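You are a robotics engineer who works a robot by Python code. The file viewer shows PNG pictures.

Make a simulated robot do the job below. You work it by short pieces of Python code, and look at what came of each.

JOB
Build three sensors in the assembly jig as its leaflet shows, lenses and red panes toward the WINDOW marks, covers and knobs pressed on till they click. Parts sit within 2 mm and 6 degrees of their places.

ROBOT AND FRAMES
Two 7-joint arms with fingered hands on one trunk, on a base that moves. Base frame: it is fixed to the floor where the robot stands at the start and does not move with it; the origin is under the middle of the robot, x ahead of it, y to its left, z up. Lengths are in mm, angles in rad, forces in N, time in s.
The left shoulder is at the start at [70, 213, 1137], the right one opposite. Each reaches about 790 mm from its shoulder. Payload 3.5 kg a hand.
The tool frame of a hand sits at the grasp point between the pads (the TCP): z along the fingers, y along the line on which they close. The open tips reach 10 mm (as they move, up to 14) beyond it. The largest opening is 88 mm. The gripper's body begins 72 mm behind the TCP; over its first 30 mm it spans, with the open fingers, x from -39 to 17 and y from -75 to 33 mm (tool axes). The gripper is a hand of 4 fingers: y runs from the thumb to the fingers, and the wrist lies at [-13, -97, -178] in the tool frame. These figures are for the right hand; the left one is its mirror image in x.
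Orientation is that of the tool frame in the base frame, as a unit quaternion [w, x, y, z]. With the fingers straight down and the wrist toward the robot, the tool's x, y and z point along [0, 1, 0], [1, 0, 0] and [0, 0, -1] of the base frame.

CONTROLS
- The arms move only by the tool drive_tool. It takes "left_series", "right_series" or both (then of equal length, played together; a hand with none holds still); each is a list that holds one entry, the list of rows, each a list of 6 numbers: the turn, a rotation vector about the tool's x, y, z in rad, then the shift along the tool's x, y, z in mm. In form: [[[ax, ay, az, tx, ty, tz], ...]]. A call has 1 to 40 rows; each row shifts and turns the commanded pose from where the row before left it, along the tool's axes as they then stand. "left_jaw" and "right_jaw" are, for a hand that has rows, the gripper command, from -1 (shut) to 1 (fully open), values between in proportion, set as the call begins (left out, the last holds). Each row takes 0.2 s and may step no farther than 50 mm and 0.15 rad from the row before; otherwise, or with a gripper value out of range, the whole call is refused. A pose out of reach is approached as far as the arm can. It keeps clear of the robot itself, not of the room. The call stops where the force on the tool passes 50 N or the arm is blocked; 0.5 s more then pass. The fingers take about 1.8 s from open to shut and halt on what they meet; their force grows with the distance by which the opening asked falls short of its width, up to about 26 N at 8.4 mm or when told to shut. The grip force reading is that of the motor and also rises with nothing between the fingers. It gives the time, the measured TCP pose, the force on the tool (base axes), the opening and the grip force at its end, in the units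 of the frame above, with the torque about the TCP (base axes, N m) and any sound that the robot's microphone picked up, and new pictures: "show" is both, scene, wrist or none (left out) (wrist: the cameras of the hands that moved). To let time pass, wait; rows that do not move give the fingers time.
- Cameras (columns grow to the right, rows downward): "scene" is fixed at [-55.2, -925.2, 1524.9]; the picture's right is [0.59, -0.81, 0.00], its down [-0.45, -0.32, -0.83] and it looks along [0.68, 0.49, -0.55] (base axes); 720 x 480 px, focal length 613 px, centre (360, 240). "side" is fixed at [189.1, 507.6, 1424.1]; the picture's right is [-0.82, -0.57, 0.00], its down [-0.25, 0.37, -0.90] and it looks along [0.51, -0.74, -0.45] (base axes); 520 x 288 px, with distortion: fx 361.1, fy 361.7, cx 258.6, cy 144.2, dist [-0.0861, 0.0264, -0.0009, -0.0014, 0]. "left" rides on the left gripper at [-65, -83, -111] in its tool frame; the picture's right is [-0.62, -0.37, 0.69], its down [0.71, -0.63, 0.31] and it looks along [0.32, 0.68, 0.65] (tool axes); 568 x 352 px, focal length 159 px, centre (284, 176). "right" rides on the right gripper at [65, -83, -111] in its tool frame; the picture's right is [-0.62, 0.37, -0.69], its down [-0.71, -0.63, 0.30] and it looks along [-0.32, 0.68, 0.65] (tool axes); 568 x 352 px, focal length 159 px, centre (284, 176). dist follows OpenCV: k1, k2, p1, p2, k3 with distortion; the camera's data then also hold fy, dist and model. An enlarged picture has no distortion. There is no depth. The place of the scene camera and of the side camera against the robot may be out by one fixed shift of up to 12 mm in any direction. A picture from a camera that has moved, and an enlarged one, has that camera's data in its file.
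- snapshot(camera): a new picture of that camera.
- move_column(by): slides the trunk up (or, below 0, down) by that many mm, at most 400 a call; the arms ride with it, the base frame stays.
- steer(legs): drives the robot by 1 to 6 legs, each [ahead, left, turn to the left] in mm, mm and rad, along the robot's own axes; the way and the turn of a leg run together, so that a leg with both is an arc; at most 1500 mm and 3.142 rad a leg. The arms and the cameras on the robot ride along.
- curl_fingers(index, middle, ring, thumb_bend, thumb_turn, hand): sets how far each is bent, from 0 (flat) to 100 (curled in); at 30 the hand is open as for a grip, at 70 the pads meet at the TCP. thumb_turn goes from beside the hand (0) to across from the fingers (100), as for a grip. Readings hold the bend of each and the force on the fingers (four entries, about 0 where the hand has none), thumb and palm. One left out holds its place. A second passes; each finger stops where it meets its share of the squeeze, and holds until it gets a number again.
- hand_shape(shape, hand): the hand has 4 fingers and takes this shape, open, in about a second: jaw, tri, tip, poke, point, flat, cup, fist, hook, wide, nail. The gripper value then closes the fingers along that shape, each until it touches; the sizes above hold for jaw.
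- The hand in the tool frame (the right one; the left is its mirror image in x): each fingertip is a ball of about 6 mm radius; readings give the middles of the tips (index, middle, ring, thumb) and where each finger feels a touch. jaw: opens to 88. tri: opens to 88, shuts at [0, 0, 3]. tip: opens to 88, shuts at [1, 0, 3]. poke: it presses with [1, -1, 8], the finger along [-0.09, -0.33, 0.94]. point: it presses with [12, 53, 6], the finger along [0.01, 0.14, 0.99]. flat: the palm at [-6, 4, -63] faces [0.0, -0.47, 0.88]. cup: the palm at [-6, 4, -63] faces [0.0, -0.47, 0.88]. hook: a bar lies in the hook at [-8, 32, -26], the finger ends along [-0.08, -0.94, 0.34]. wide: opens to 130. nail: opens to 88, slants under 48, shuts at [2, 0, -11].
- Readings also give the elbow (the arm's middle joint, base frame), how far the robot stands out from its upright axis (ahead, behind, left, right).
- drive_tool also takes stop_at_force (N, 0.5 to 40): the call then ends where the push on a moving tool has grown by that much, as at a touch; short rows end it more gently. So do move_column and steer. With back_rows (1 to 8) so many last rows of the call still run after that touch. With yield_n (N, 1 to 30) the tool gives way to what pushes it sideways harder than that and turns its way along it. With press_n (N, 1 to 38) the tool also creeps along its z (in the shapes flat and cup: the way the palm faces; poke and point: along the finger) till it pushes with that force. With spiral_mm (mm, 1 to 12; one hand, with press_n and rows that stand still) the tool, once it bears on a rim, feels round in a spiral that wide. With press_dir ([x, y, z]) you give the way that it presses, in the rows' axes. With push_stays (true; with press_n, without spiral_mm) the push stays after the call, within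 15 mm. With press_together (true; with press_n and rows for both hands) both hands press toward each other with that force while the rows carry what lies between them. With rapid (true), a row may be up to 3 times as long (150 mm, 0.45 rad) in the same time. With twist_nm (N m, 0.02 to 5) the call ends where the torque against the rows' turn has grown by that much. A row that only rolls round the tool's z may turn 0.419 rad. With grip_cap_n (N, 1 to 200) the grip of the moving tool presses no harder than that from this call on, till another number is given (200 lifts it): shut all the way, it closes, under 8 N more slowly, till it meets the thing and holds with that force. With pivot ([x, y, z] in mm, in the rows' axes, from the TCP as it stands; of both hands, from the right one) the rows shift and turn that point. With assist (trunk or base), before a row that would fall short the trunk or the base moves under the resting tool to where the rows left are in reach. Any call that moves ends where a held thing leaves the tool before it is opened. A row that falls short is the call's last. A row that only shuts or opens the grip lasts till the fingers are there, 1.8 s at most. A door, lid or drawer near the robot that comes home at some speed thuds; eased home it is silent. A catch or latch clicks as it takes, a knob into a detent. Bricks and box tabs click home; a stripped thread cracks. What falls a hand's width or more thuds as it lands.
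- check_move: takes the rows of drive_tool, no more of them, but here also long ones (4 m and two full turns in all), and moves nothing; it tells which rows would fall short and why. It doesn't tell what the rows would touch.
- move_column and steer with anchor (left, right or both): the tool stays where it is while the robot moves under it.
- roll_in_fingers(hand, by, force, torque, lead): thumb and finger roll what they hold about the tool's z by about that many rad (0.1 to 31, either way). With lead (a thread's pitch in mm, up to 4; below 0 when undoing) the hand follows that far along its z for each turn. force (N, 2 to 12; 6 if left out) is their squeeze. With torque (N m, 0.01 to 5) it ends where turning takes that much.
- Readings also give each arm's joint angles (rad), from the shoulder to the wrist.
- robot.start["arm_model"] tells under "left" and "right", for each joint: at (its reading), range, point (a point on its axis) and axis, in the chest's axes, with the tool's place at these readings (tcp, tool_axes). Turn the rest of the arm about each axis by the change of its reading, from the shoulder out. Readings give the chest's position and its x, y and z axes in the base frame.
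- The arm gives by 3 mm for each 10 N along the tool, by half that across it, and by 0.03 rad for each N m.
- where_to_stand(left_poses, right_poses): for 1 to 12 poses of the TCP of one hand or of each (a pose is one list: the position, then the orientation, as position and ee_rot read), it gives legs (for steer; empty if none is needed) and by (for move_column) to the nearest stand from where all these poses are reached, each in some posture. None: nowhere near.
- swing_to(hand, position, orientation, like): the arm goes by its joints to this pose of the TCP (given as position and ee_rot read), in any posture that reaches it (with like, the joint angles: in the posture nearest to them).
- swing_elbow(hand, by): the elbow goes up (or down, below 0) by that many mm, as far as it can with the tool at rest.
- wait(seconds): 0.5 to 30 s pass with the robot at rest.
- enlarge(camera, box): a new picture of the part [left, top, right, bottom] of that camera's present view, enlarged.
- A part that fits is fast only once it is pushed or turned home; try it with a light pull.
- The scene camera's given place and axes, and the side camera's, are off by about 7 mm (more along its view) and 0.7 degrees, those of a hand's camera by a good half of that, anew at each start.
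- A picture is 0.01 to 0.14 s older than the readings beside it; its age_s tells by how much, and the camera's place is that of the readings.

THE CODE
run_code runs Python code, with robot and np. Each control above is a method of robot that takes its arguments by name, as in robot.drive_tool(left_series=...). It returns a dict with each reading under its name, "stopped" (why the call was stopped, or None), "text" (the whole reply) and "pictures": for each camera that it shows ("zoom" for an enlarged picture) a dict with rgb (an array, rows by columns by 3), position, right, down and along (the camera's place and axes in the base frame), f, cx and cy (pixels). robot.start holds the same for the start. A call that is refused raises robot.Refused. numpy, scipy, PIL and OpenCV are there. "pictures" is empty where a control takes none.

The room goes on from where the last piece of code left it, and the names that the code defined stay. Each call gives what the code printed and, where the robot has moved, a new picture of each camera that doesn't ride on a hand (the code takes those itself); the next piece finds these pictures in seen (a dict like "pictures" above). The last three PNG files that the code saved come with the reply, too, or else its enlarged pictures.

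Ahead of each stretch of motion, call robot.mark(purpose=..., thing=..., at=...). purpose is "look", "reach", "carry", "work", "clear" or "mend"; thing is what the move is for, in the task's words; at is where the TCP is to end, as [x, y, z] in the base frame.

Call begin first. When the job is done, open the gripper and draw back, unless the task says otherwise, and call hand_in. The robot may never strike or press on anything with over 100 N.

Request:
begin()

```text
The code runs in /workdir/runs/start0.
time_s: 0.0
left_position: [561.1, -14.3, 1144.0]
left_ee_rot: [-0.002, 0.707, 0.707, 0.001]
left_wrist_force: [-0.4, 0.2, 0.3]
left_ft_torque: [0.0, 0.02, 0.03]
left_finger_gap: 87.6
left_grip_force: 0.0
left_shape: jaw
left_bend: [30.0, 30.0, 30.0, 30.0, 97.0]
left_finger forces: [0.0, 0.0, 0.0, 0.0, 0.1, 0.1]
left_fingertips: [[-5.3, 49.0, 2.4], [9.1, 50.2, 3.1], [22.7, 50.2, 0.1], [0.2, -49.8, 1.6]]
left_joint angles: [2.627, -0.148, 0.731, 1.351, 0.742, -0.571, 0.0]
left_elbow: [231.7, 149.3, 1376.1]
right_position: [331.7, -454.2, 1101.9]
right_ee_rot: [-0.002, 0.707, 0.707, 0.0]
right_wrist_force: [0.5, -0.1, 0.4]
right_ft_torque: [0.0, -0.02, -0.01]
right_finger_gap: 87.6
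right_grip_force: 0.1
right_shape: jaw
right_bend: [30.0, 30.0, 30.0, 30.0, 97.0]
right_finger forces: [0.0, 0.1, 0.0, 0.0, 0.1, 0.0]
right_fingertips: [[5.3, 48.5, 1.9], [-9.1, 50.0, 3.2], [-23.3, 50.9, -0.8], [0.1, -49.8, 1.1]]
right_joint angles: [2.964, 0.045, -1.269, 2.112, -0.888, -0.469, -0.637]
right_elbow: [128.6, -255.4, 1422.9]
trunk travel left (down, up): [-700.0, 140.0]
robot x, y, heading: [-1.1, 0.2, -0.004]
stands out: [626.0, 265.0, 272.0, 516.0]
chest position: [3.3, -2.0, 1136.6]
chest axes: [[1.0, 0.0, -0.0023], [0.0, 1.0, 0.0014], [0.0023, -0.0014, 1.0]]
at 0 s; pictures: scene, side
```

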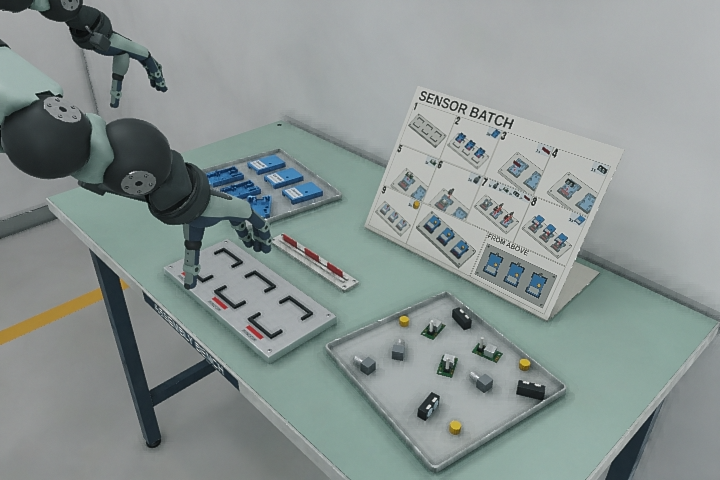

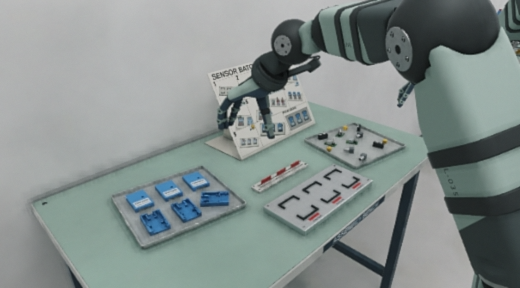

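```python
from PIL import Image
import cv2
print(robot.start.keys())
def save(p,name,scale=1):
    im=Image.fromarray(p['rgb'] if isinstance(p,dict) else p)
    if scale!=1: im=im.resize((int(im.width*scale),int(im.height*scale)),Image.LANCZOS)
    im.save(name)
r=robot.enlarge(camera='scene',box=[360,80,630,325])
z=r['pictures']['zoom']; print({k:v for k,v in z.items() if k!='rgb'}, z['rgb'].shape)
save(z,'a.png')
r=robot.enlarge(camera='scene',box=[390,95,510,175]); save(r['pictures']['zoom'],'b.png')
r=robot.enlarge(camera='scene',box=[490,125,620,215]); save(r['pictures']['zoom'],'c.png')
print(robot.start['arm_model'])
```

```text
dict_keys(['stopped', 'text', 'time_s', 'left_position', 'left_ee_rot', 'left_wrist_force', 'left_ft_torque', 'left_finger_gap', 'left_grip_force', 'left_shape', 'left_bend', 'left_finger forces', 'left_fingertips', 'left_joint angles', 'left_elbow', 'right_position', 'right_ee_rot', 'right_wrist_force', 'right_ft_torque', 'right_finger_gap', 'right_grip_force', 'right_shape', 'right_bend', 'right_finger forces', 'right_fingertips', 'right_joint angles', 'right_elbow', 'trunk travel left (down, up)', 'robot x, y, heading', 'stands out', 'chest position', 'chest axes', 'pictures', 'arm_model'])
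{'position': array([ -55.2, -925.2, 1524.9]), 'right': array([ 0.5851, -0.811 ,  0.    ]), 'down': array([-0.4467, -0.3223, -0.8346]), 'along': array([ 0.6769,  0.4883, -0.5508]), 'f': 1201.2, 'cx': 95.5, 'cy': 313.5, 'age_s': 0.08} (480, 720, 3)
{'left': {'at': [2.62585, -0.14818, 0.73077, 1.35106, 0.74246, -0.57107, 0.0007], 'range': [[-1.15192, 2.96706], [-0.40143, 2.56563], [-2.56563, 2.56563], [0.03491, 2.51327], [-1.46608, 1.46608], [-2.00713, 2.00713], [-3.00197, 3.00197]], 'point': [[67.3, 147.0, 0.1], [67.3, 214.5, 0.0], [110.4, 201.5, 76.3], [228.1, 152.2, 241.3], [391.3, 2.2, 212.6], [459.2, 2.2, 187.8], [492.4, 2.1, 143.9]], 'axis': [[0.0, -1.0, 0.0014], [-0.8711, 0.0007, 0.4911], [-0.4858, 0.1465, -0.8617], [0.6354, 0.7361, -0.2331], [0.3433, 0.001, 0.9392], [-0.0005, -1.0, 0.0013], [-0.6047, 0.0014, 0.7965]], 'slides': [False, False, False, False, False, False, False], 'tcp': [556.7, -10.8, 10.3], 'tool_axes': [[-0.0001, 1.0, -0.0018], [1.0, 0.0001, 0.0036], [0.0036, -0.0018, -1.0]]}, 'right': {'at': [2.96357, 0.04503, -1.26868, 2.1122, -0.88872, -0.47019, -0.63739], 'range': [[-1.15192, 2.96706], [-0.40143, 2.56563], [-2.56563, 2.56563], [0.03491, 2.51327], [-1.46608, 1.46608], [-2.00713, 2.00713], [-3.00197, 3.00197]], 'point': [[67.3, -143.8, 0.5], [67.3, -211.3, 0.6], [82.8, -215.1, 87.7], [127.1, -251.8, 288.2], [170.0, -443.2, 181.2], [229.9, -462.8, 145.8], [263.2, -462.9, 102.0]], 'axis': [[0.0, -1.0, 0.0014], [0.9846, -0.0003, -0.1747], [0.1745, -0.0437, 0.9837], [0.9424, 0.297, -0.154], [-0.2967, 0.529, -0.7951], [-0.4739, -0.8043, -0.3583], [0.6047, -0.0015, -0.7964]], 'slides': [False, False, False, False, False, False, False], 'tcp': [327.4, -450.5, -31.7], 'tool_axes': [[-0.0001, 1.0, -0.0019], [1.0, 0.0001, 0.0036], [0.0036, -0.0019, -1.0]]}}
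at 0 s; pictures: a.png, b.png, c.png
```

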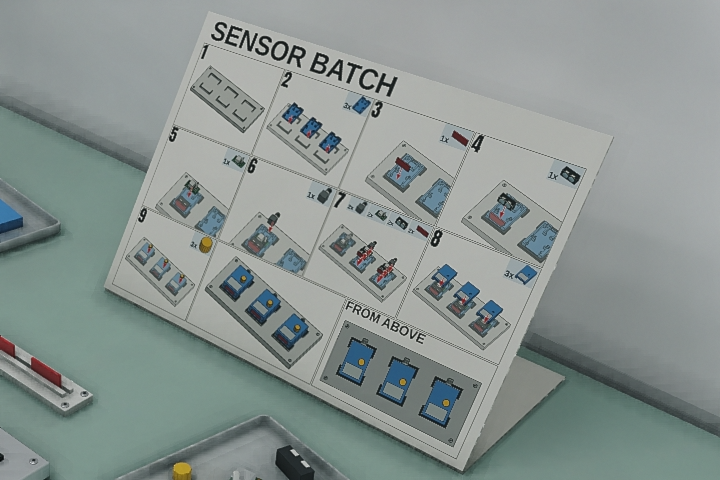

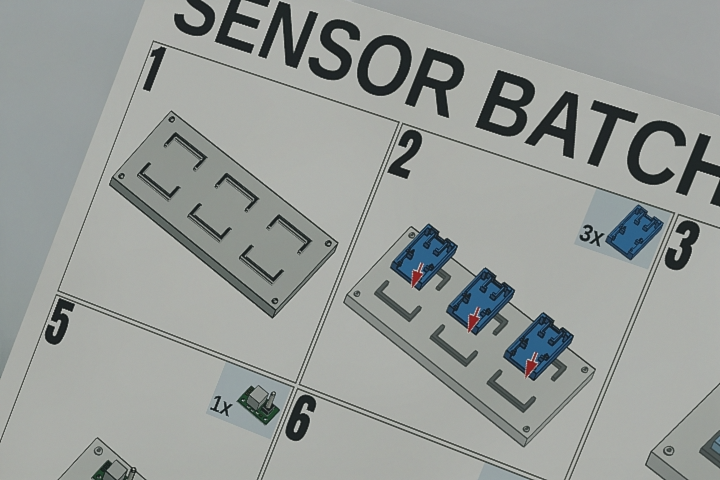

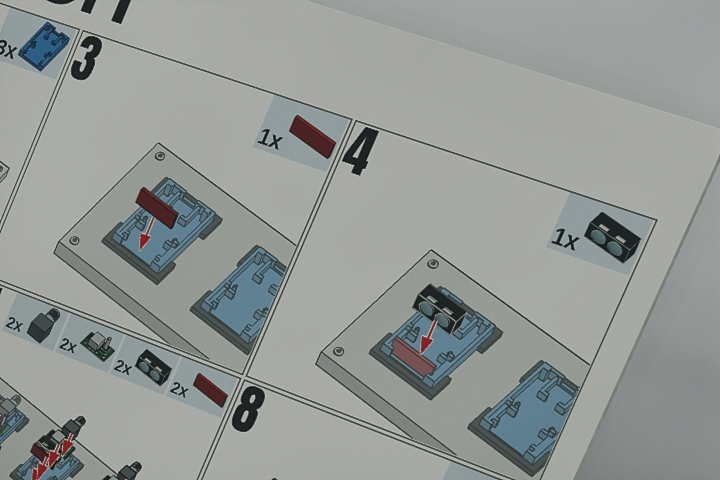

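```python
SC=robot.start['pictures']['scene']; SD=robot.start['pictures']['side']
print({k:v for k,v in SC.items() if k!='rgb'});print({k:v for k,v in SD.items() if k!='rgb'})
def proj(c,P):
    P=np.asarray(P,float); d=P-np.array(c['position'])
    x=d@np.array(c['right']); y=d@np.array(c['down']); z=d@np.array(c['along'])
    x=x/z;y=y/z
    if c.get('dist') is not None and np.any(c['dist']):
        k1,k2,p1,p2,k3=c['dist']; r2=x*x+y*y; k=1+k1*r2+k2*r2*r2+k3*r2**3
        x,y=x*k+2*p1*x*y+p2*(r2+2*x*x), y*k+p1*(r2+2*y*y)+2*p2*x*y
    return np.stack([c['cx']+c['f']*x,c['cy']+c.get('fy',c['f'])*y],-1)
def ray(c,u,v):
    x=(u-c['cx'])/c['f']; y=(v-c['cy'])/c.get('fy',c['f'])
    if c.get('dist') is not None and np.any(c['dist']):
        q=cv2.undistortPoints(np.array([[[x,y]]],float),np.eye(3),np.array(c['dist'],float))[0,0]; x,y=q
    d=x*np.array(c['right'])+y*np.array(c['down'])+np.array(c['along'])
    return np.array(c['position'],float),d/np.linalg.norm(d)
def hit(c,u,v,z):
    o,d=ray(c,u,v); return o+d*(z-o[2])/d[2]
def tri(obs):
    A=np.zeros((3,3));b=np.zeros(3);R=[]
    for c,u,v in obs:
        o,d=ray(c,u,v);M=np.eye(3)-np.outer(d,d);A+=M;b+=M@o;R.append((o,M))
    P=np.linalg.solve(A,b); return P,[np.linalg.norm(M@(P-o)) for o,M in R]
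def zoom(cam,box):
    return robot.enlarge(camera=cam,box=[float(b) for b in box])['pictures']['zoom']
def mosaic(cam,box,s=6):
    base={'scene':SC}[cam]
    l,t,rr,b=box; W=int((rr-l)*s);H=int((b-t)*s); out=np.zeros((H,W,3),np.uint8)
    for y in np.arange(t,b,70):
        for x in np.arange(l,rr,110):
            x0=min(max(x-3,0),600);y0=min(max(y-3,0),400)
            z=zoom(cam,[x0,y0,x0+120,y0+80]); k=z['f']/base['f']
            U,V=np.meshgrid(np.arange(W)/s+l,np.arange(H)/s+t)
            mu=((U-base['cx'])*k+z['cx']).astype(np.float32);mv=((V-base['cy'])*k+z['cy']).astype(np.float32)
            m=(mu>=1)&(mu<718)&(mv>=1)&(mv<478)
            out[m]=cv2.remap(z['rgb'],mu,mv,cv2.INTER_CUBIC)[m]
    c=dict(base);c['rgb']=out;c['f']=base['f']*s;c['cx']=(base['cx']-l)*s;c['cy']=(base['cy']-t)*s
    return c
M=mosaic('scene',[355,80,630,325])
src=(np.float32([[417,86],[624,150],[547,320],[364,227]])-[355,80])*6
Hh=cv2.getPerspectiveTransform(np.float32(src),np.float32([[0,0],[2100,0],[2100,1480],[0,1480]]))
LF=cv2.warpPerspective(M['rgb'],Hh,(2100,1480),flags=cv2.INTER_CUBIC)
save(LF[140:1020,:1080],'a.png');save(LF[140:1020,1020:],'b.png');save(LF[950:],'c.png',0.8)
```

```text
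{'position': array([ -55.2, -925.2, 1524.9]), 'right': array([ 0.5851, -0.811 ,  0.    ]), 'down': array([-0.4467, -0.3223, -0.8346]), 'along': array([ 0.6769,  0.4883, -0.5508]), 'f': 613.1, 'cx': 360.0, 'cy': 240.0, 'age_s': 0.08}
{'position': array([ 189.1,  507.6, 1424.1]), 'right': array([-0.8223, -0.5691,  0.    ]), 'down': array([-0.2539,  0.3669, -0.895 ]), 'along': array([ 0.5093, -0.7359, -0.4462]), 'f': 361.1, 'cx': 258.6, 'cy': 144.2, 'fy': 361.7, 'dist': array([-0.0861,  0.0264, -0.0009, -0.0014,  0.    ]), 'model': 'radial', 'age_s': 0.031}
at 0 s; pictures: a.png, b.png, c.png
```

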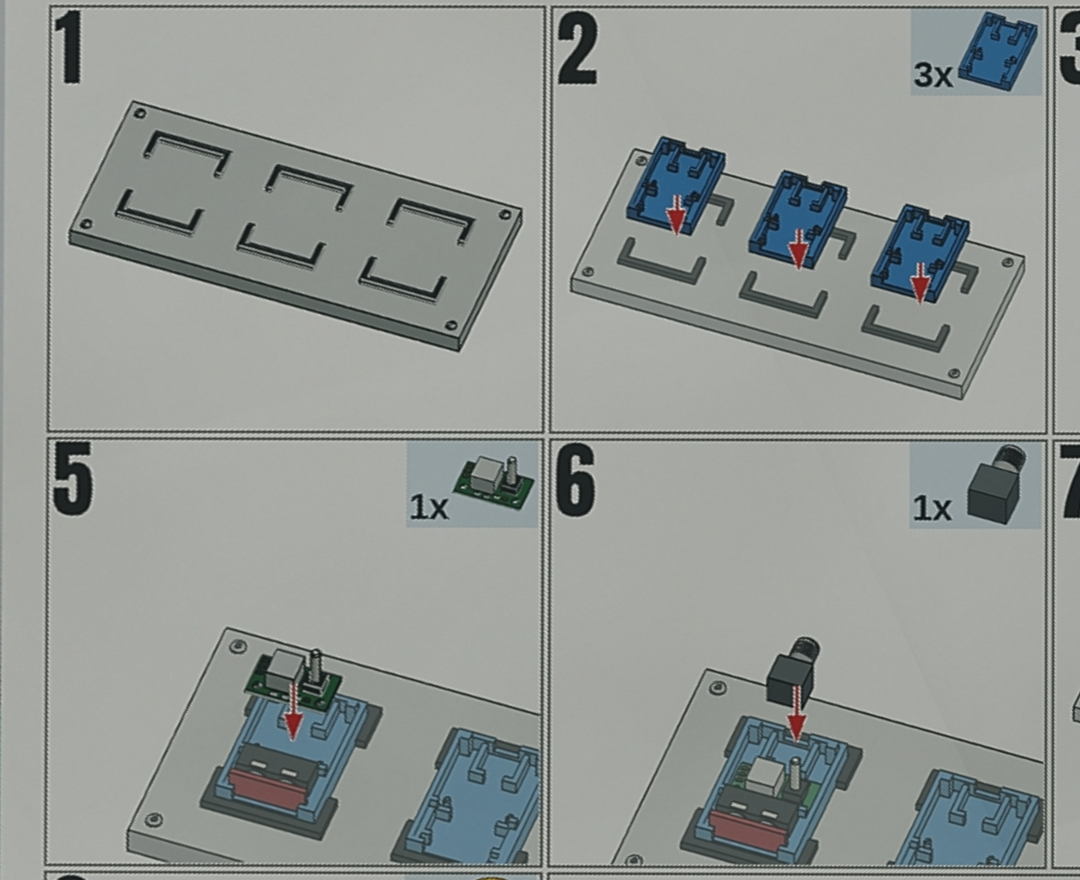

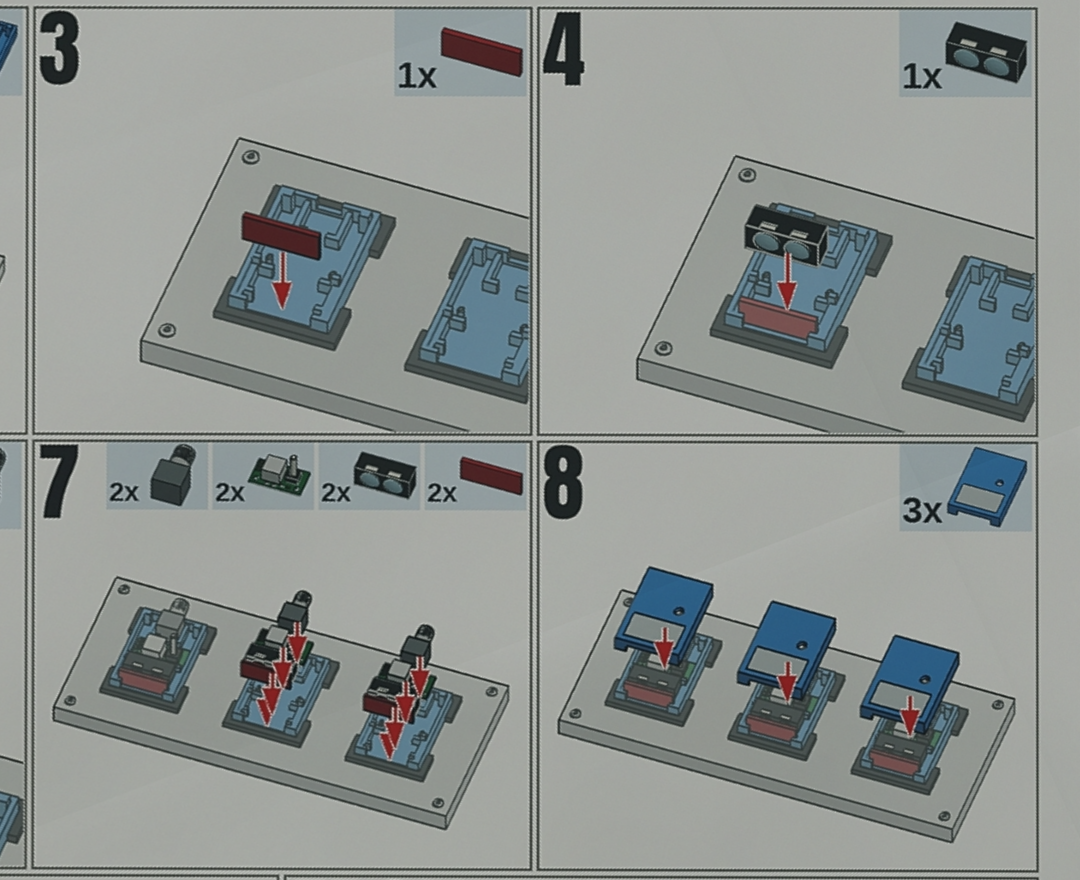

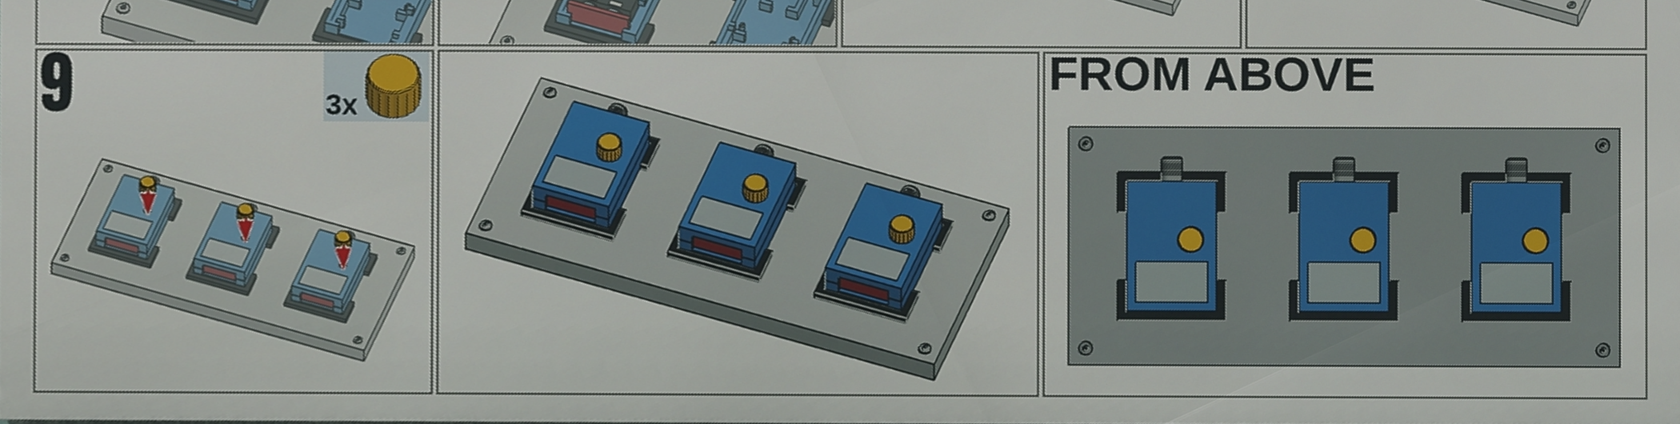

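```python
M1=mosaic('scene',[155,220,370,370]); save(M1,'a.png')
M2=mosaic('scene',[340,295,560,445]); save(M2,'b.png')
M3=mosaic('scene',[185,140,350,230]); save(M3,'c.png')
```

```text
at 0 s; pictures: a.png, b.png, c.png
```

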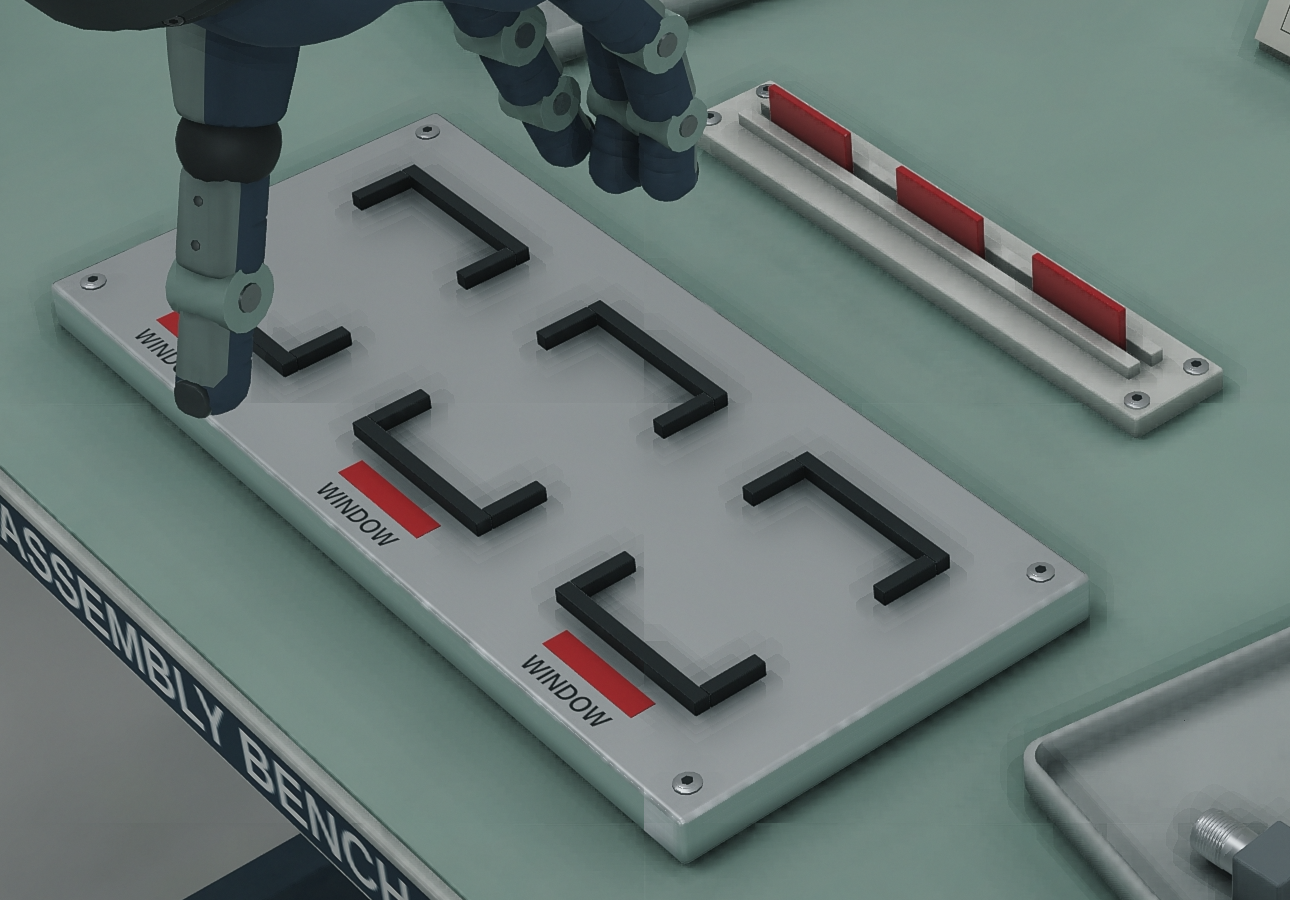

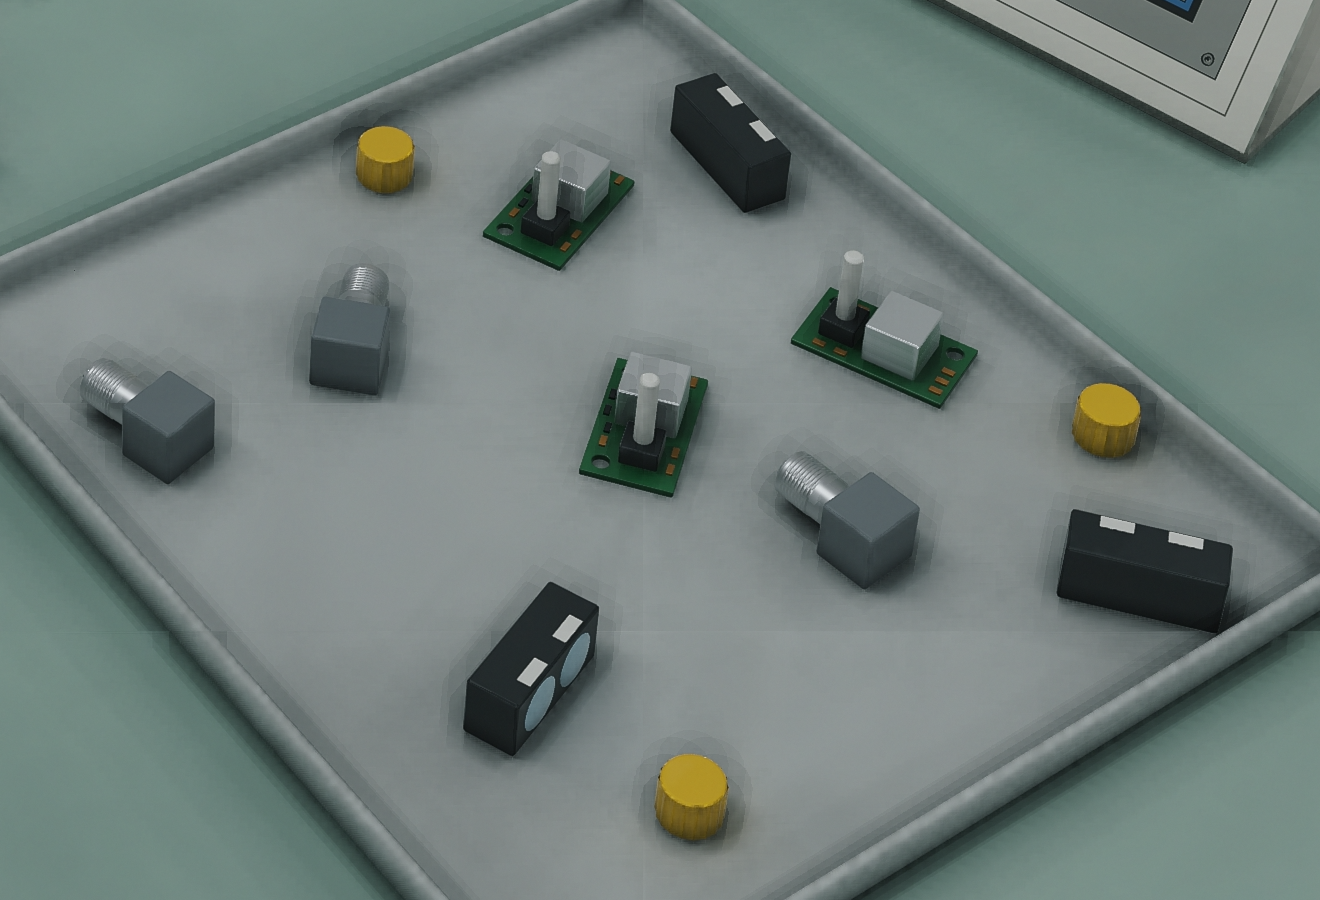

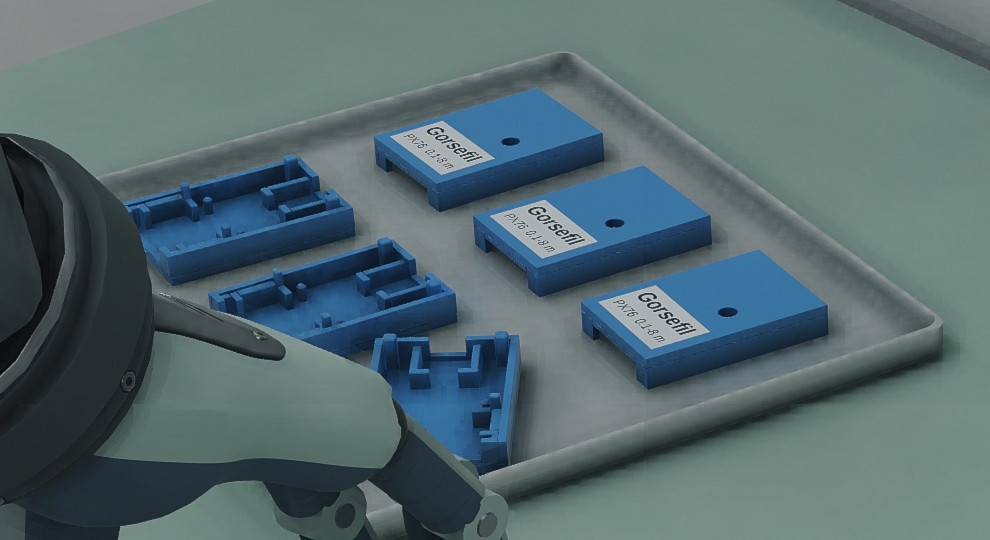

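```python
Z1=zoom('side',[105,160,250,255]); save(Z1,'a.png',1.5)
Z2=zoom('side',[245,150,380,240]); save(Z2,'b.png',1.5)
Z3=zoom('side',[300,110,410,175]); save(Z3,'c.png',1.5)
print(Z1['rgb'].shape,Z1['f'],Z2['f'],Z3['f'])
```

```text
(289, 520, 3) 1070.5 1139.0 1580.6
at 0 s; pictures: a.png, b.png, c.png
```

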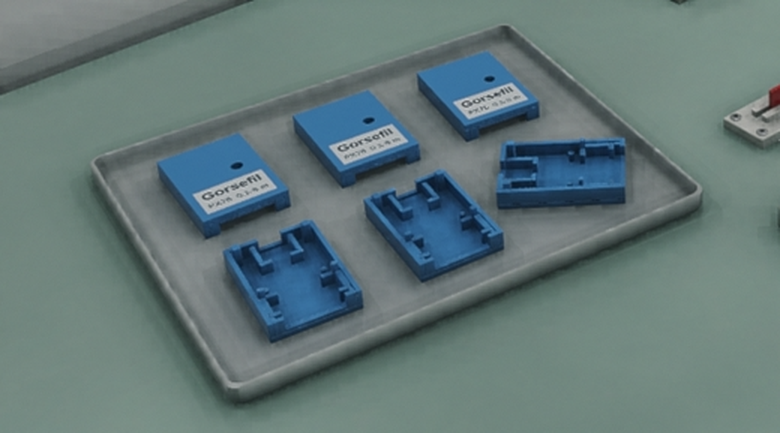

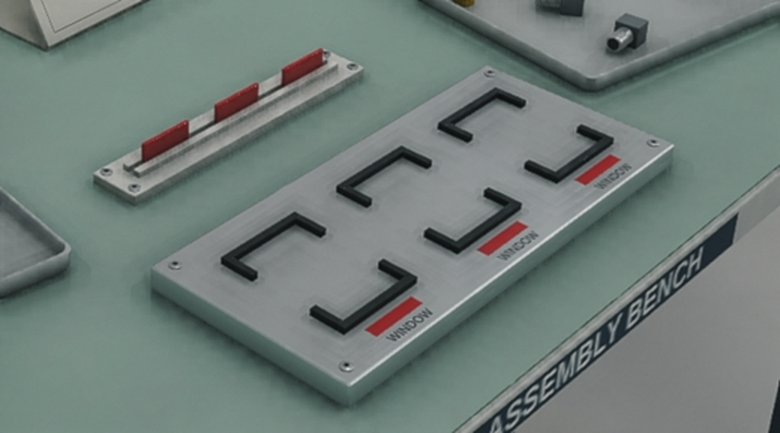

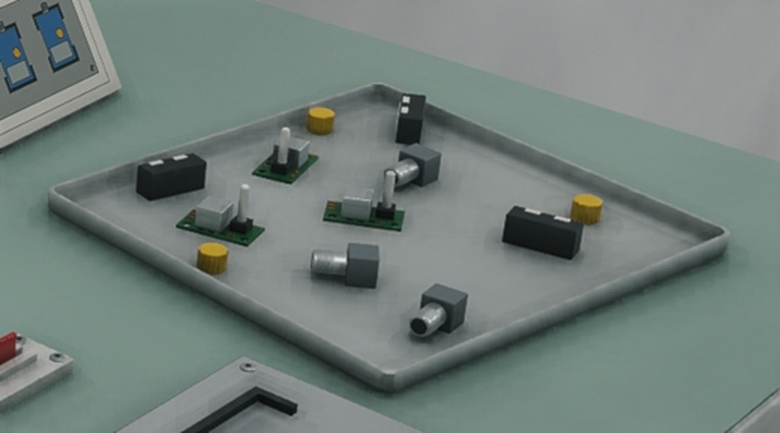

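```python
L0=robot.snapshot(camera='left')['pictures']['left'];R0=robot.snapshot(camera='right')['pictures']['right']
save(L0,'a.png',2);save(R0,'b.png',2)
print({k:v for k,v in L0.items() if k!='rgb'});print({k:v for k,v in R0.items() if k!='rgb'})
# jig screws
s=[(93,281),(427,131),(1040,571),(687,782)]
d=[(346,366),(175,265),(489,72),(653,143)]
for a,b in zip(s,d):
    print(tri([(M1,*a),(Z2,b[0]/1.5,b[1]/1.5)]))
import time
```

```text
{'position': array([ 478.5,  -79.9, 1255.6]), 'right': array([-0.3704, -0.6194, -0.6922]), 'down': array([-0.6305,  0.7149, -0.3022]), 'along': array([ 0.6821,  0.3245, -0.6553]), 'f': 159.3, 'cx': 284.0, 'cy': 176.0, 'age_s': 0.045}
{'position': array([ 249.6, -389.7, 1213.3]), 'right': array([ 0.3694, -0.62  ,  0.6922]), 'down': array([-0.6296, -0.7149, -0.3042]), 'along': array([ 0.6835, -0.3234, -0.6544]), 'f': 159.3, 'cx': 284.0, 'cy': 176.0, 'age_s': 0.037}
(array([ 483.05473195, -109.96542906,  865.57894638]), [np.float64(2.6200694858075217), np.float64(2.620069485807336)])
(array([ 600.46048793, -132.05796317,  865.52129787]), [np.float64(1.986423166254271), np.float64(1.9864231662543057)])
(array([ 547.60501906, -427.4311367 ,  863.74207673]), [np.float64(2.6864066172581245), np.float64(2.686406617258148)])
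(array([ 429.55569029, -405.13654601,  863.09730776]), [np.float64(2.5513887621288776), np.float64(2.55138876212881)])
at 0 s; pictures: a.png, b.png
```

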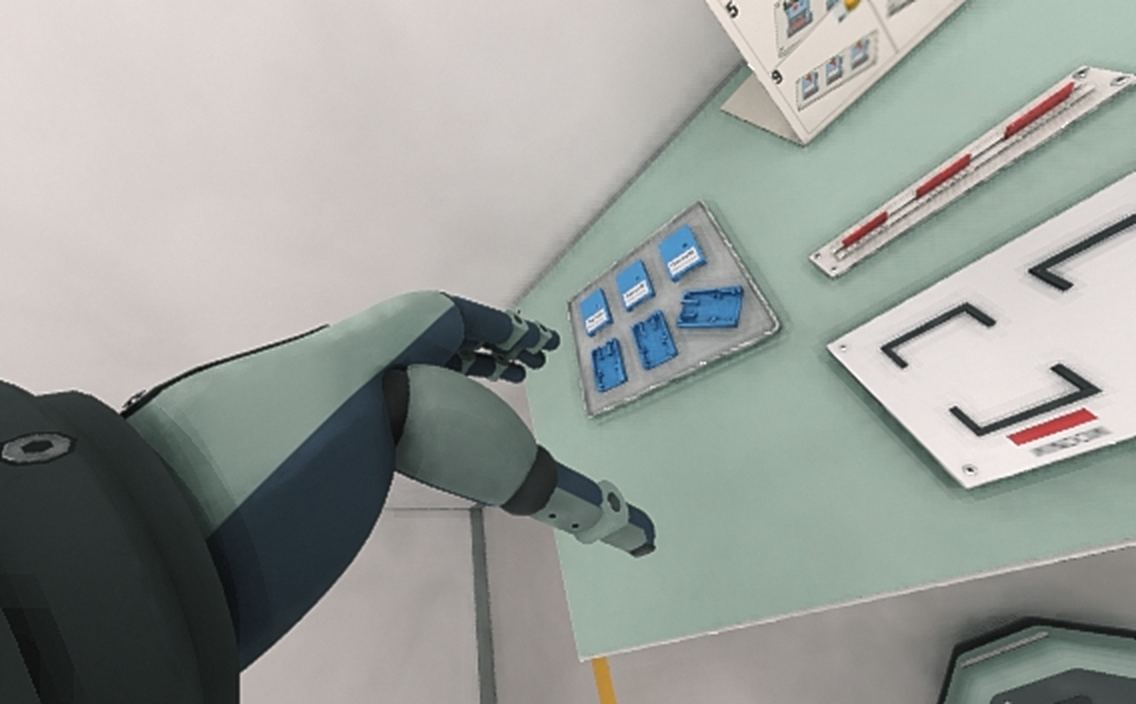

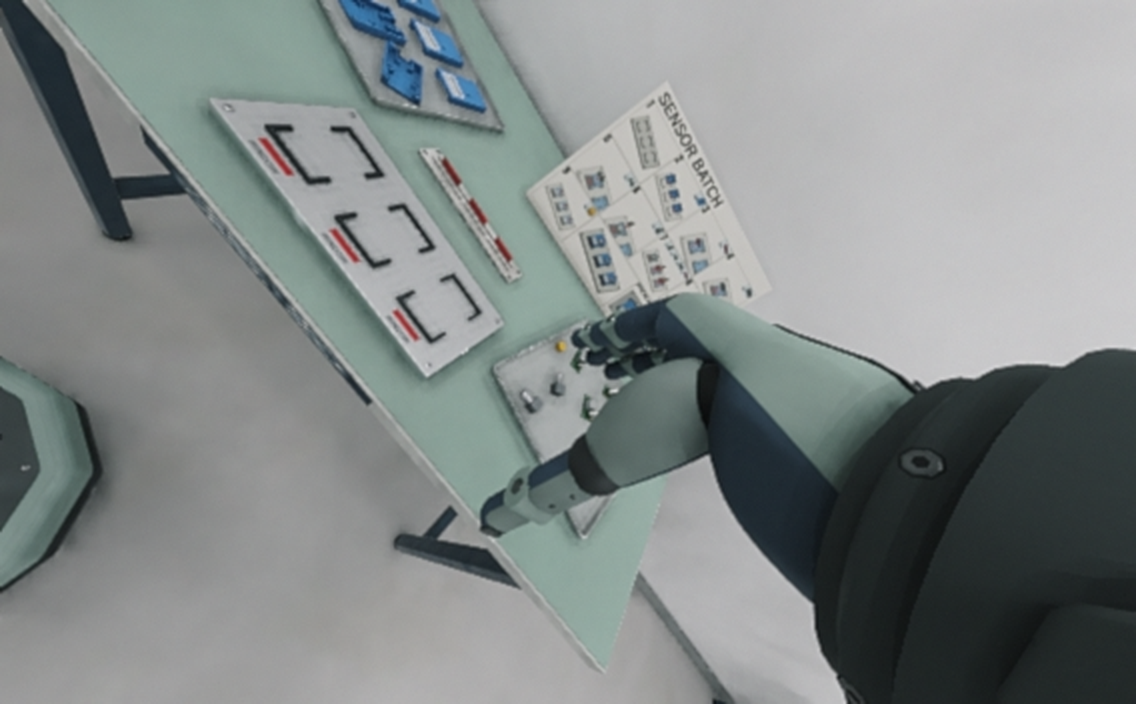

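```python
from scipy.spatial.transform import Rotation as Rot
from scipy.optimize import least_squares
BASE={'scene':SC,'side':SD,'left':L0,'right':R0}
def zoom_at(cam,P,base=None,k=6.0):
    b=base or BASE[cam]; H,W=b['rgb'].shape[:2]
    u,v=proj(b,P); w=W/k/2; h=H/k/2
    u=min(max(u,w),W-w); v=min(max(v,h),H-h)
    z=zoom(cam,[u-w,v-h,u+w,v+h]); z['cam']=cam; return z
def crop(c,P,half,out=240):
    u,v=proj(c,P); s=out/(2*half)
    A=np.array([[s,0,out/2-u*s],[0,s,out/2-v*s]])
    d=dict(c); d['rgb']=cv2.warpAffine(c['rgb'],A,(out,out),flags=cv2.INTER_CUBIC); d['f']=c['f']*s; d['cx']=c['cx']*s+A[0,2]; d['cy']=c['cy']*s+A[1,2]
    if 'fy' in d: d['fy']=c['fy']*s
    return d
Mr=[(1195,366),(1137,399),(711,117),(764,90)]
Sr=[(354,67),None,(135,188),(106,172)]
pts={'j0':[483,-110,865.5],'j1':[600.5,-132,865.5],'j2':[547.6,-427.4,863.7],'j3':[429.6,-405,863.1]}
pts['r1']=tri([(M1,1137,399),(Z2,354/1.5,67/1.5)])[0]
pts['r2']=tri([(M1,711,117),(Z2,135/1.5,188/1.5)])[0]
pts['r3']=tri([(M1,764,90),(Z2,106/1.5,172/1.5)])[0]
pts['r0']=hit(M1,1195,366,pts['r1'][2])
for n,a,b in [('k0',(385,144),(213,251)),('k1',(1108,404),(321,114)),('k2',(692,780),(587,202))]:
    pts[n]=tri([(M2,*a),(Z3,b[0]/1.5,b[1]/1.5)])[0]
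for n,a,b in [('h0',(510,141),(236,166)),('h1',(614,223),(368,120)),('h2',(728,312),(489,79))]:
    pts[n]=tri([(M3,*a),(Z1,b[0]/1.5,b[1]/1.5)])[0]
for n in pts: print(n,np.round(pts[n],1))
CR={}
for cam in BASE:
    for n,P in pts.items():
        b=BASE[cam]; u,v=proj(b,P); H,W=b['rgb'].shape[:2]
        if 0<u<W and 0<v<H and (np.array(P)-b['position'])@b['along']>0:
            z=zoom_at(cam,P); dist=(np.array(P)-b['position'])@b['along']
            CR[cam,n]=crop(z,P,z['f']*20/dist,200)
names=list(pts)
def sheet(names):
    rows=[]
    for cam in BASE:
        row=[]
        for n in names:
            im=CR[cam,n]['rgb'].copy() if (cam,n) in CR else np.zeros((200,200,3),np.uint8)
            cv2.putText(im,cam+' '+n,(3,12),0,0.45,(255,255,0),1); im[:,0]=255; im[0]=255; row.append(im)
        rows.append(np.hstack(row))
    return np.vstack(rows)
save(sheet(names[:7]),'a.png');save(sheet(names[7:]),'b.png')
```

```text
j0 [ 483.  -110.   865.5]
j1 [ 600.5 -132.   865.5]
j2 [ 547.6 -427.4  863.7]
j3 [ 429.6 -405.   863.1]
r1 [ 631.3 -396.8  855.8]
r2 [ 668.8 -192.3  857.1]
r3 [ 691.7 -195.5  857.5]
r0 [ 652.3 -401.9  855.8]
k0 [ 614.  -533.2  861.4]
k1 [ 637.5 -734.   860.5]
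k2 [ 472.2 -705.4  859.9]
h0 [899.3  29.6 867.3]
h1 [871.5 -50.4 866.9]
h2 [ 844.  -130.5  866. ]
at 0 s; pictures: a.png, b.png
```

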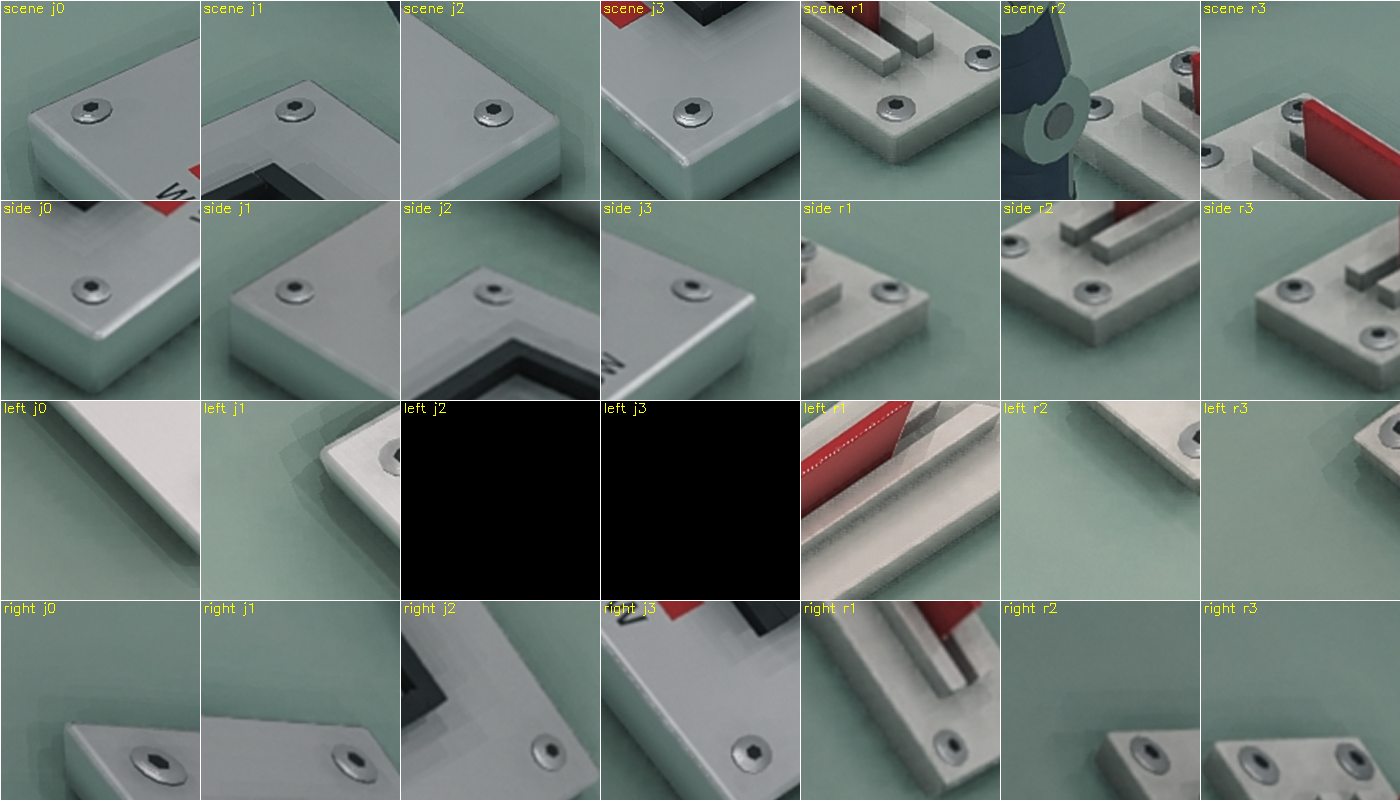

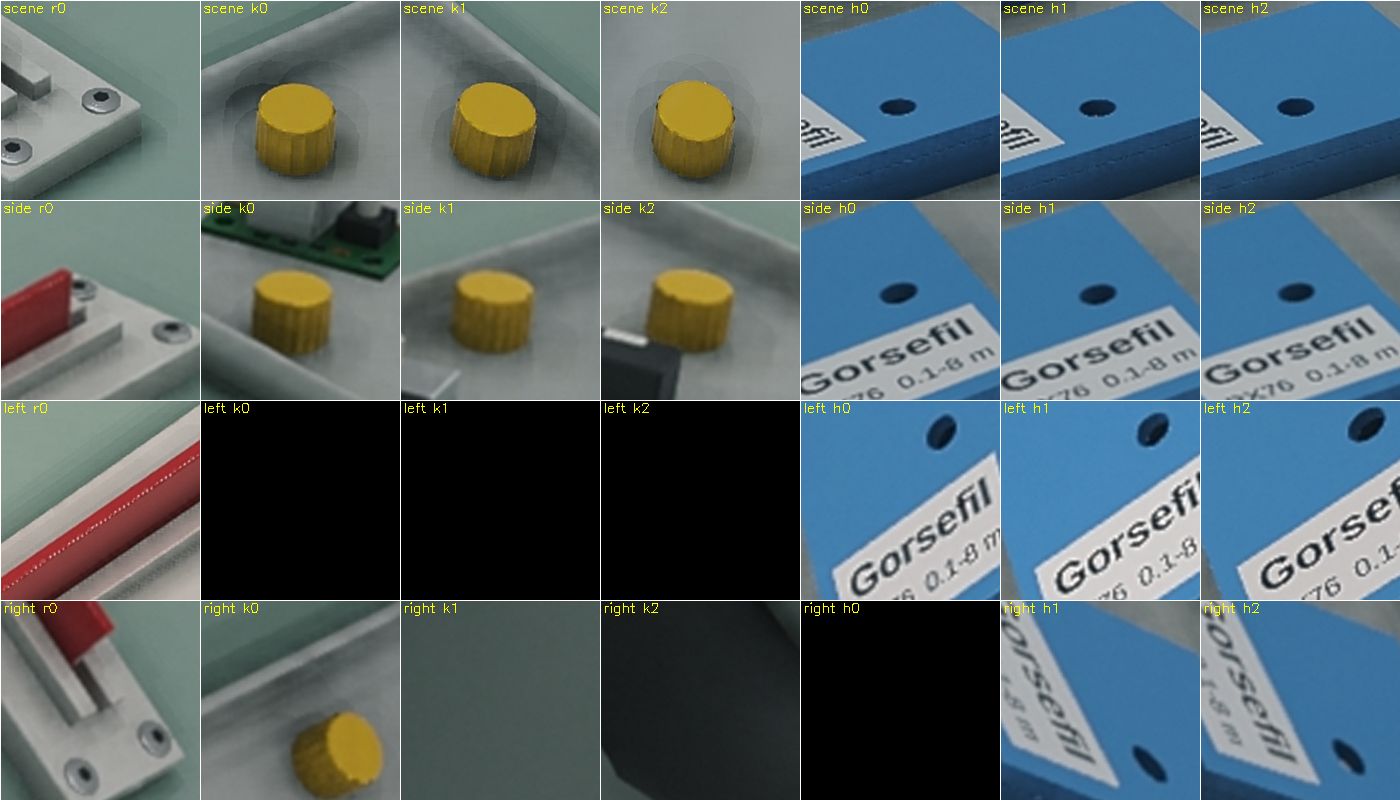

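```python
def camR(c):
    R=np.array([c['right'],c['down'],c['along']],float).T
    U,_,Vt=np.linalg.svd(R); return U@Vt
CAL={k:np.zeros(6) for k in BASE}
def corr(c,cam=None,cal=None):
    cam=cam or c['cam']; d=(cal or CAL)[cam]
    R=c['R0'] if 'R0' in c else camR(c); p=c['p0'] if 'p0' in c else np.array(c['position'],float)
    R2=R@Rot.from_rotvec(d[:3]).as_matrix(); o=dict(c); o['R0']=R;o['p0']=p;o['cam']=cam
    o['position']=p+R@d[3:]; o['right'],o['down'],o['along']=R2.T
    return o
def darkc(im,u,v,r=9):
    g=im.astype(float).mean(2); g=cv2.GaussianBlur(g,(0,0),0.8)
    for it in range(3):
        Y,X=np.mgrid[:g.shape[0],:g.shape[1]]; m=(X-u)**2+(Y-v)**2<r*r
        lo=g[m].min(); hi=np.percentile(g[m],85); w=np.clip((lo+0.55*(hi-lo)-g)/(0.25*(hi-lo)),0,1)*m
        u=(w*X).sum()/w.sum(); v=(w*Y).sum()/w.sum()
    return u,v
def yellowtop(im,u,v):
    h=im.astype(float); val=cv2.GaussianBlur(h[...,0]-h[...,2],(0,0),1); ref=np.median(val[int(v)-5:int(v)+5,int(u)-5:int(u)+5])
    m=(val>ref*0.85).astype(np.uint8); m=cv2.morphologyEx(m,cv2.MORPH_OPEN,np.ones((7,7),np.uint8))
    n,lab,st,ce=cv2.connectedComponentsWithStats(m); return tuple(ce[lab[int(v),int(u)]])
OBS=[]
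def addobs(c,name,u,v,sig=0.15):
    R=c['R0'] if 'R0' in c else camR(c); p=c['p0'] if 'p0' in c else np.array(c['position'],float)
    OBS.append(dict(cam=c['cam'],R=R,p=p,xy=np.array([(u-c['cx'])/c['f'],(v-c['cy'])/c.get('fy',c['f'])]),name=name,sig=sig))
pick={'scene':{'j0':(90,107),'j1':(95,107),'j2':(93,111),'j3':(92,109),'r1':(95,105),'r2':(95,106),'r3':(97,106),'r0':(101,96),'k0':(95,108),'k1':(97,108),'k2':(96,106),'h0':(97,106),'h1':(97,107),'h2':(96,106)},
'side':{'j0':(91,86),'j1':(95,87),'j2':(95,90),'j3':(92,86),'r1':(90,89),'r2':(93,89),'r3':(94,87),'k0':(93,88),'k1':(94,87),'k2':(93,86),'h0':(98,93),'h1':(97,94),'h2':(96,92)},
'left':{'h0':(141,32),'h1':(153,29),'h2':(166,25)},
'right':{'j0':(158,162),'j1':(155,161),'j2':(151,150),'j3':(153,150),'r1':(154,147),'r2':(150,152),'r3':(154,158),'r0':(158,138),'k0':(154,148),'h1':(150,163),'h2':(148,156)}}
def refine(c,n,u,v):
    if n[0]=='k': return yellowtop(c['rgb'],u,v)
    return darkc(c['rgb'],u,v,26 if n[0]=='h' else 11)
for cam in pick:
    for n,(u,v) in pick[cam].items():
        c=CR[cam,n]; u2,v2=refine(c,n,u,v); addobs(c,n,u2,v2,0.15 if n[0] in 'j' else 0.3)
PRI={'scene':(0.012,10),'side':(0.012,10),'left':(0.006,3),'right':(0.006,3)}
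EXTRA=[]
def bundle(verbose=True):
    ns=sorted({o['name'] for o in OBS}); cams=list(CAL)
    x0=np.concatenate([CAL[k] for k in cams]+[np.array(pts[n],float) for n in ns])
    def un(x): return {k:x[6*i:6*i+6] for i,k in enumerate(cams)},{n:x[24+3*i:27+3*i] for i,n in enumerate(ns)}
    def res(x,split=False):
        cal,P=un(x); out=[]; dR={k:Rot.from_rotvec(cal[k][:3]).as_matrix() for k in cams}
        for o in OBS:
            d=cal[o['cam']]; q=(o['R']@dR[o['cam']]).T@(P[o['name']]-o['p']-o['R']@d[3:])
            out.append((q[:2]-o['xy']*q[2])/o['sig'])
        if split: return out
        for k in cams: out+= [cal[k][:3]/PRI[k][0],cal[k][3:]/PRI[k][1]]
        for f in EXTRA: out.append(np.atleast_1d(f(cal,P)))
        return np.concatenate(out)
    s=least_squares(res,x0,x_scale='jac',loss='soft_l1',f_scale=2)
    cal,P=un(s.x); CAL.update(cal); pts.update(P)
    if verbose:
        for k in cams: print(k,np.round(cal[k][:3],4),np.round(cal[k][3:],1))
        for o,r in zip(OBS,res(s.x,True)):
            if np.linalg.norm(r)>2.5: print('  res',o['cam'],o['name'],np.round(r*o['sig'],2))
        print('rms mm',np.sqrt(np.mean([(r*o['sig'])**2 for o,r in zip(OBS,res(s.x,True))])))
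    return s
EXTRA.append(lambda cal,P:[(P['j0'][2]-P[n][2])/0.1 for n in ['j1','j2','j3']]+[(P['r0'][2]-P[n][2])/0.15 for n in ['r1','r2','r3']]+[(P['k0'][2]-P[n][2])/0.2 for n in ['k1','k2']]+[(P['h0'][2]-P[n][2])/0.2 for n in ['h1','h2']])
s=bundle()
for n in pts: print(n,np.round(pts[n],1))
for cam in BASE:
    for n,P in pts.items():
        b=corr(BASE[cam],cam); u,v=proj(b,P); H,W=b['rgb'].shape[:2]
        if 0<u<W and 0<v<H and (np.array(P)-b['position'])@b['along']>0:
            z=corr(zoom_at(cam,P,b)); dist=(np.array(P)-b['position'])@b['along']
            CR[cam,n]=crop(z,P,z['f']*20/dist,200)
save(sheet(names[:7]),'a.png');save(sheet(names[7:]),'b.png')
```

```text
scene [ 0.0005  0.0062 -0.0021] [-0.7  0.1 -1.2]
side [-0.0017  0.0022 -0.001 ] [ 12.6 -10.3   3.6]
left [-0.0031  0.0023 -0.0044] [0.4 0.  4.2]
right [-0.001  -0.0021  0.0038] [ 0.6  0.3 -2.7]
rms mm 0.07910114464441215
j0 [ 477.7 -125.5  873.2]
j1 [ 594.6 -147.5  873.3]
j2 [ 539.7 -439.6  873.2]
j3 [ 422.7 -417.7  873.3]
r1 [ 624.1 -409.   865.3]
r2 [ 662.4 -206.5  865.3]
r3 [ 685.7 -211.   865.2]
r0 [ 647.6 -413.4  865.3]
k0 [ 605.2 -544.3  871. ]
k1 [ 627.5 -742.3  871. ]
k2 [ 463.3 -713.9  871. ]
h0 [893.7  13.7 872.8]
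h1 [865.2 -65.9 872.8]
h2 [ 836.9 -145.4  872.8]
at 0 s; pictures: a.png, b.png
```

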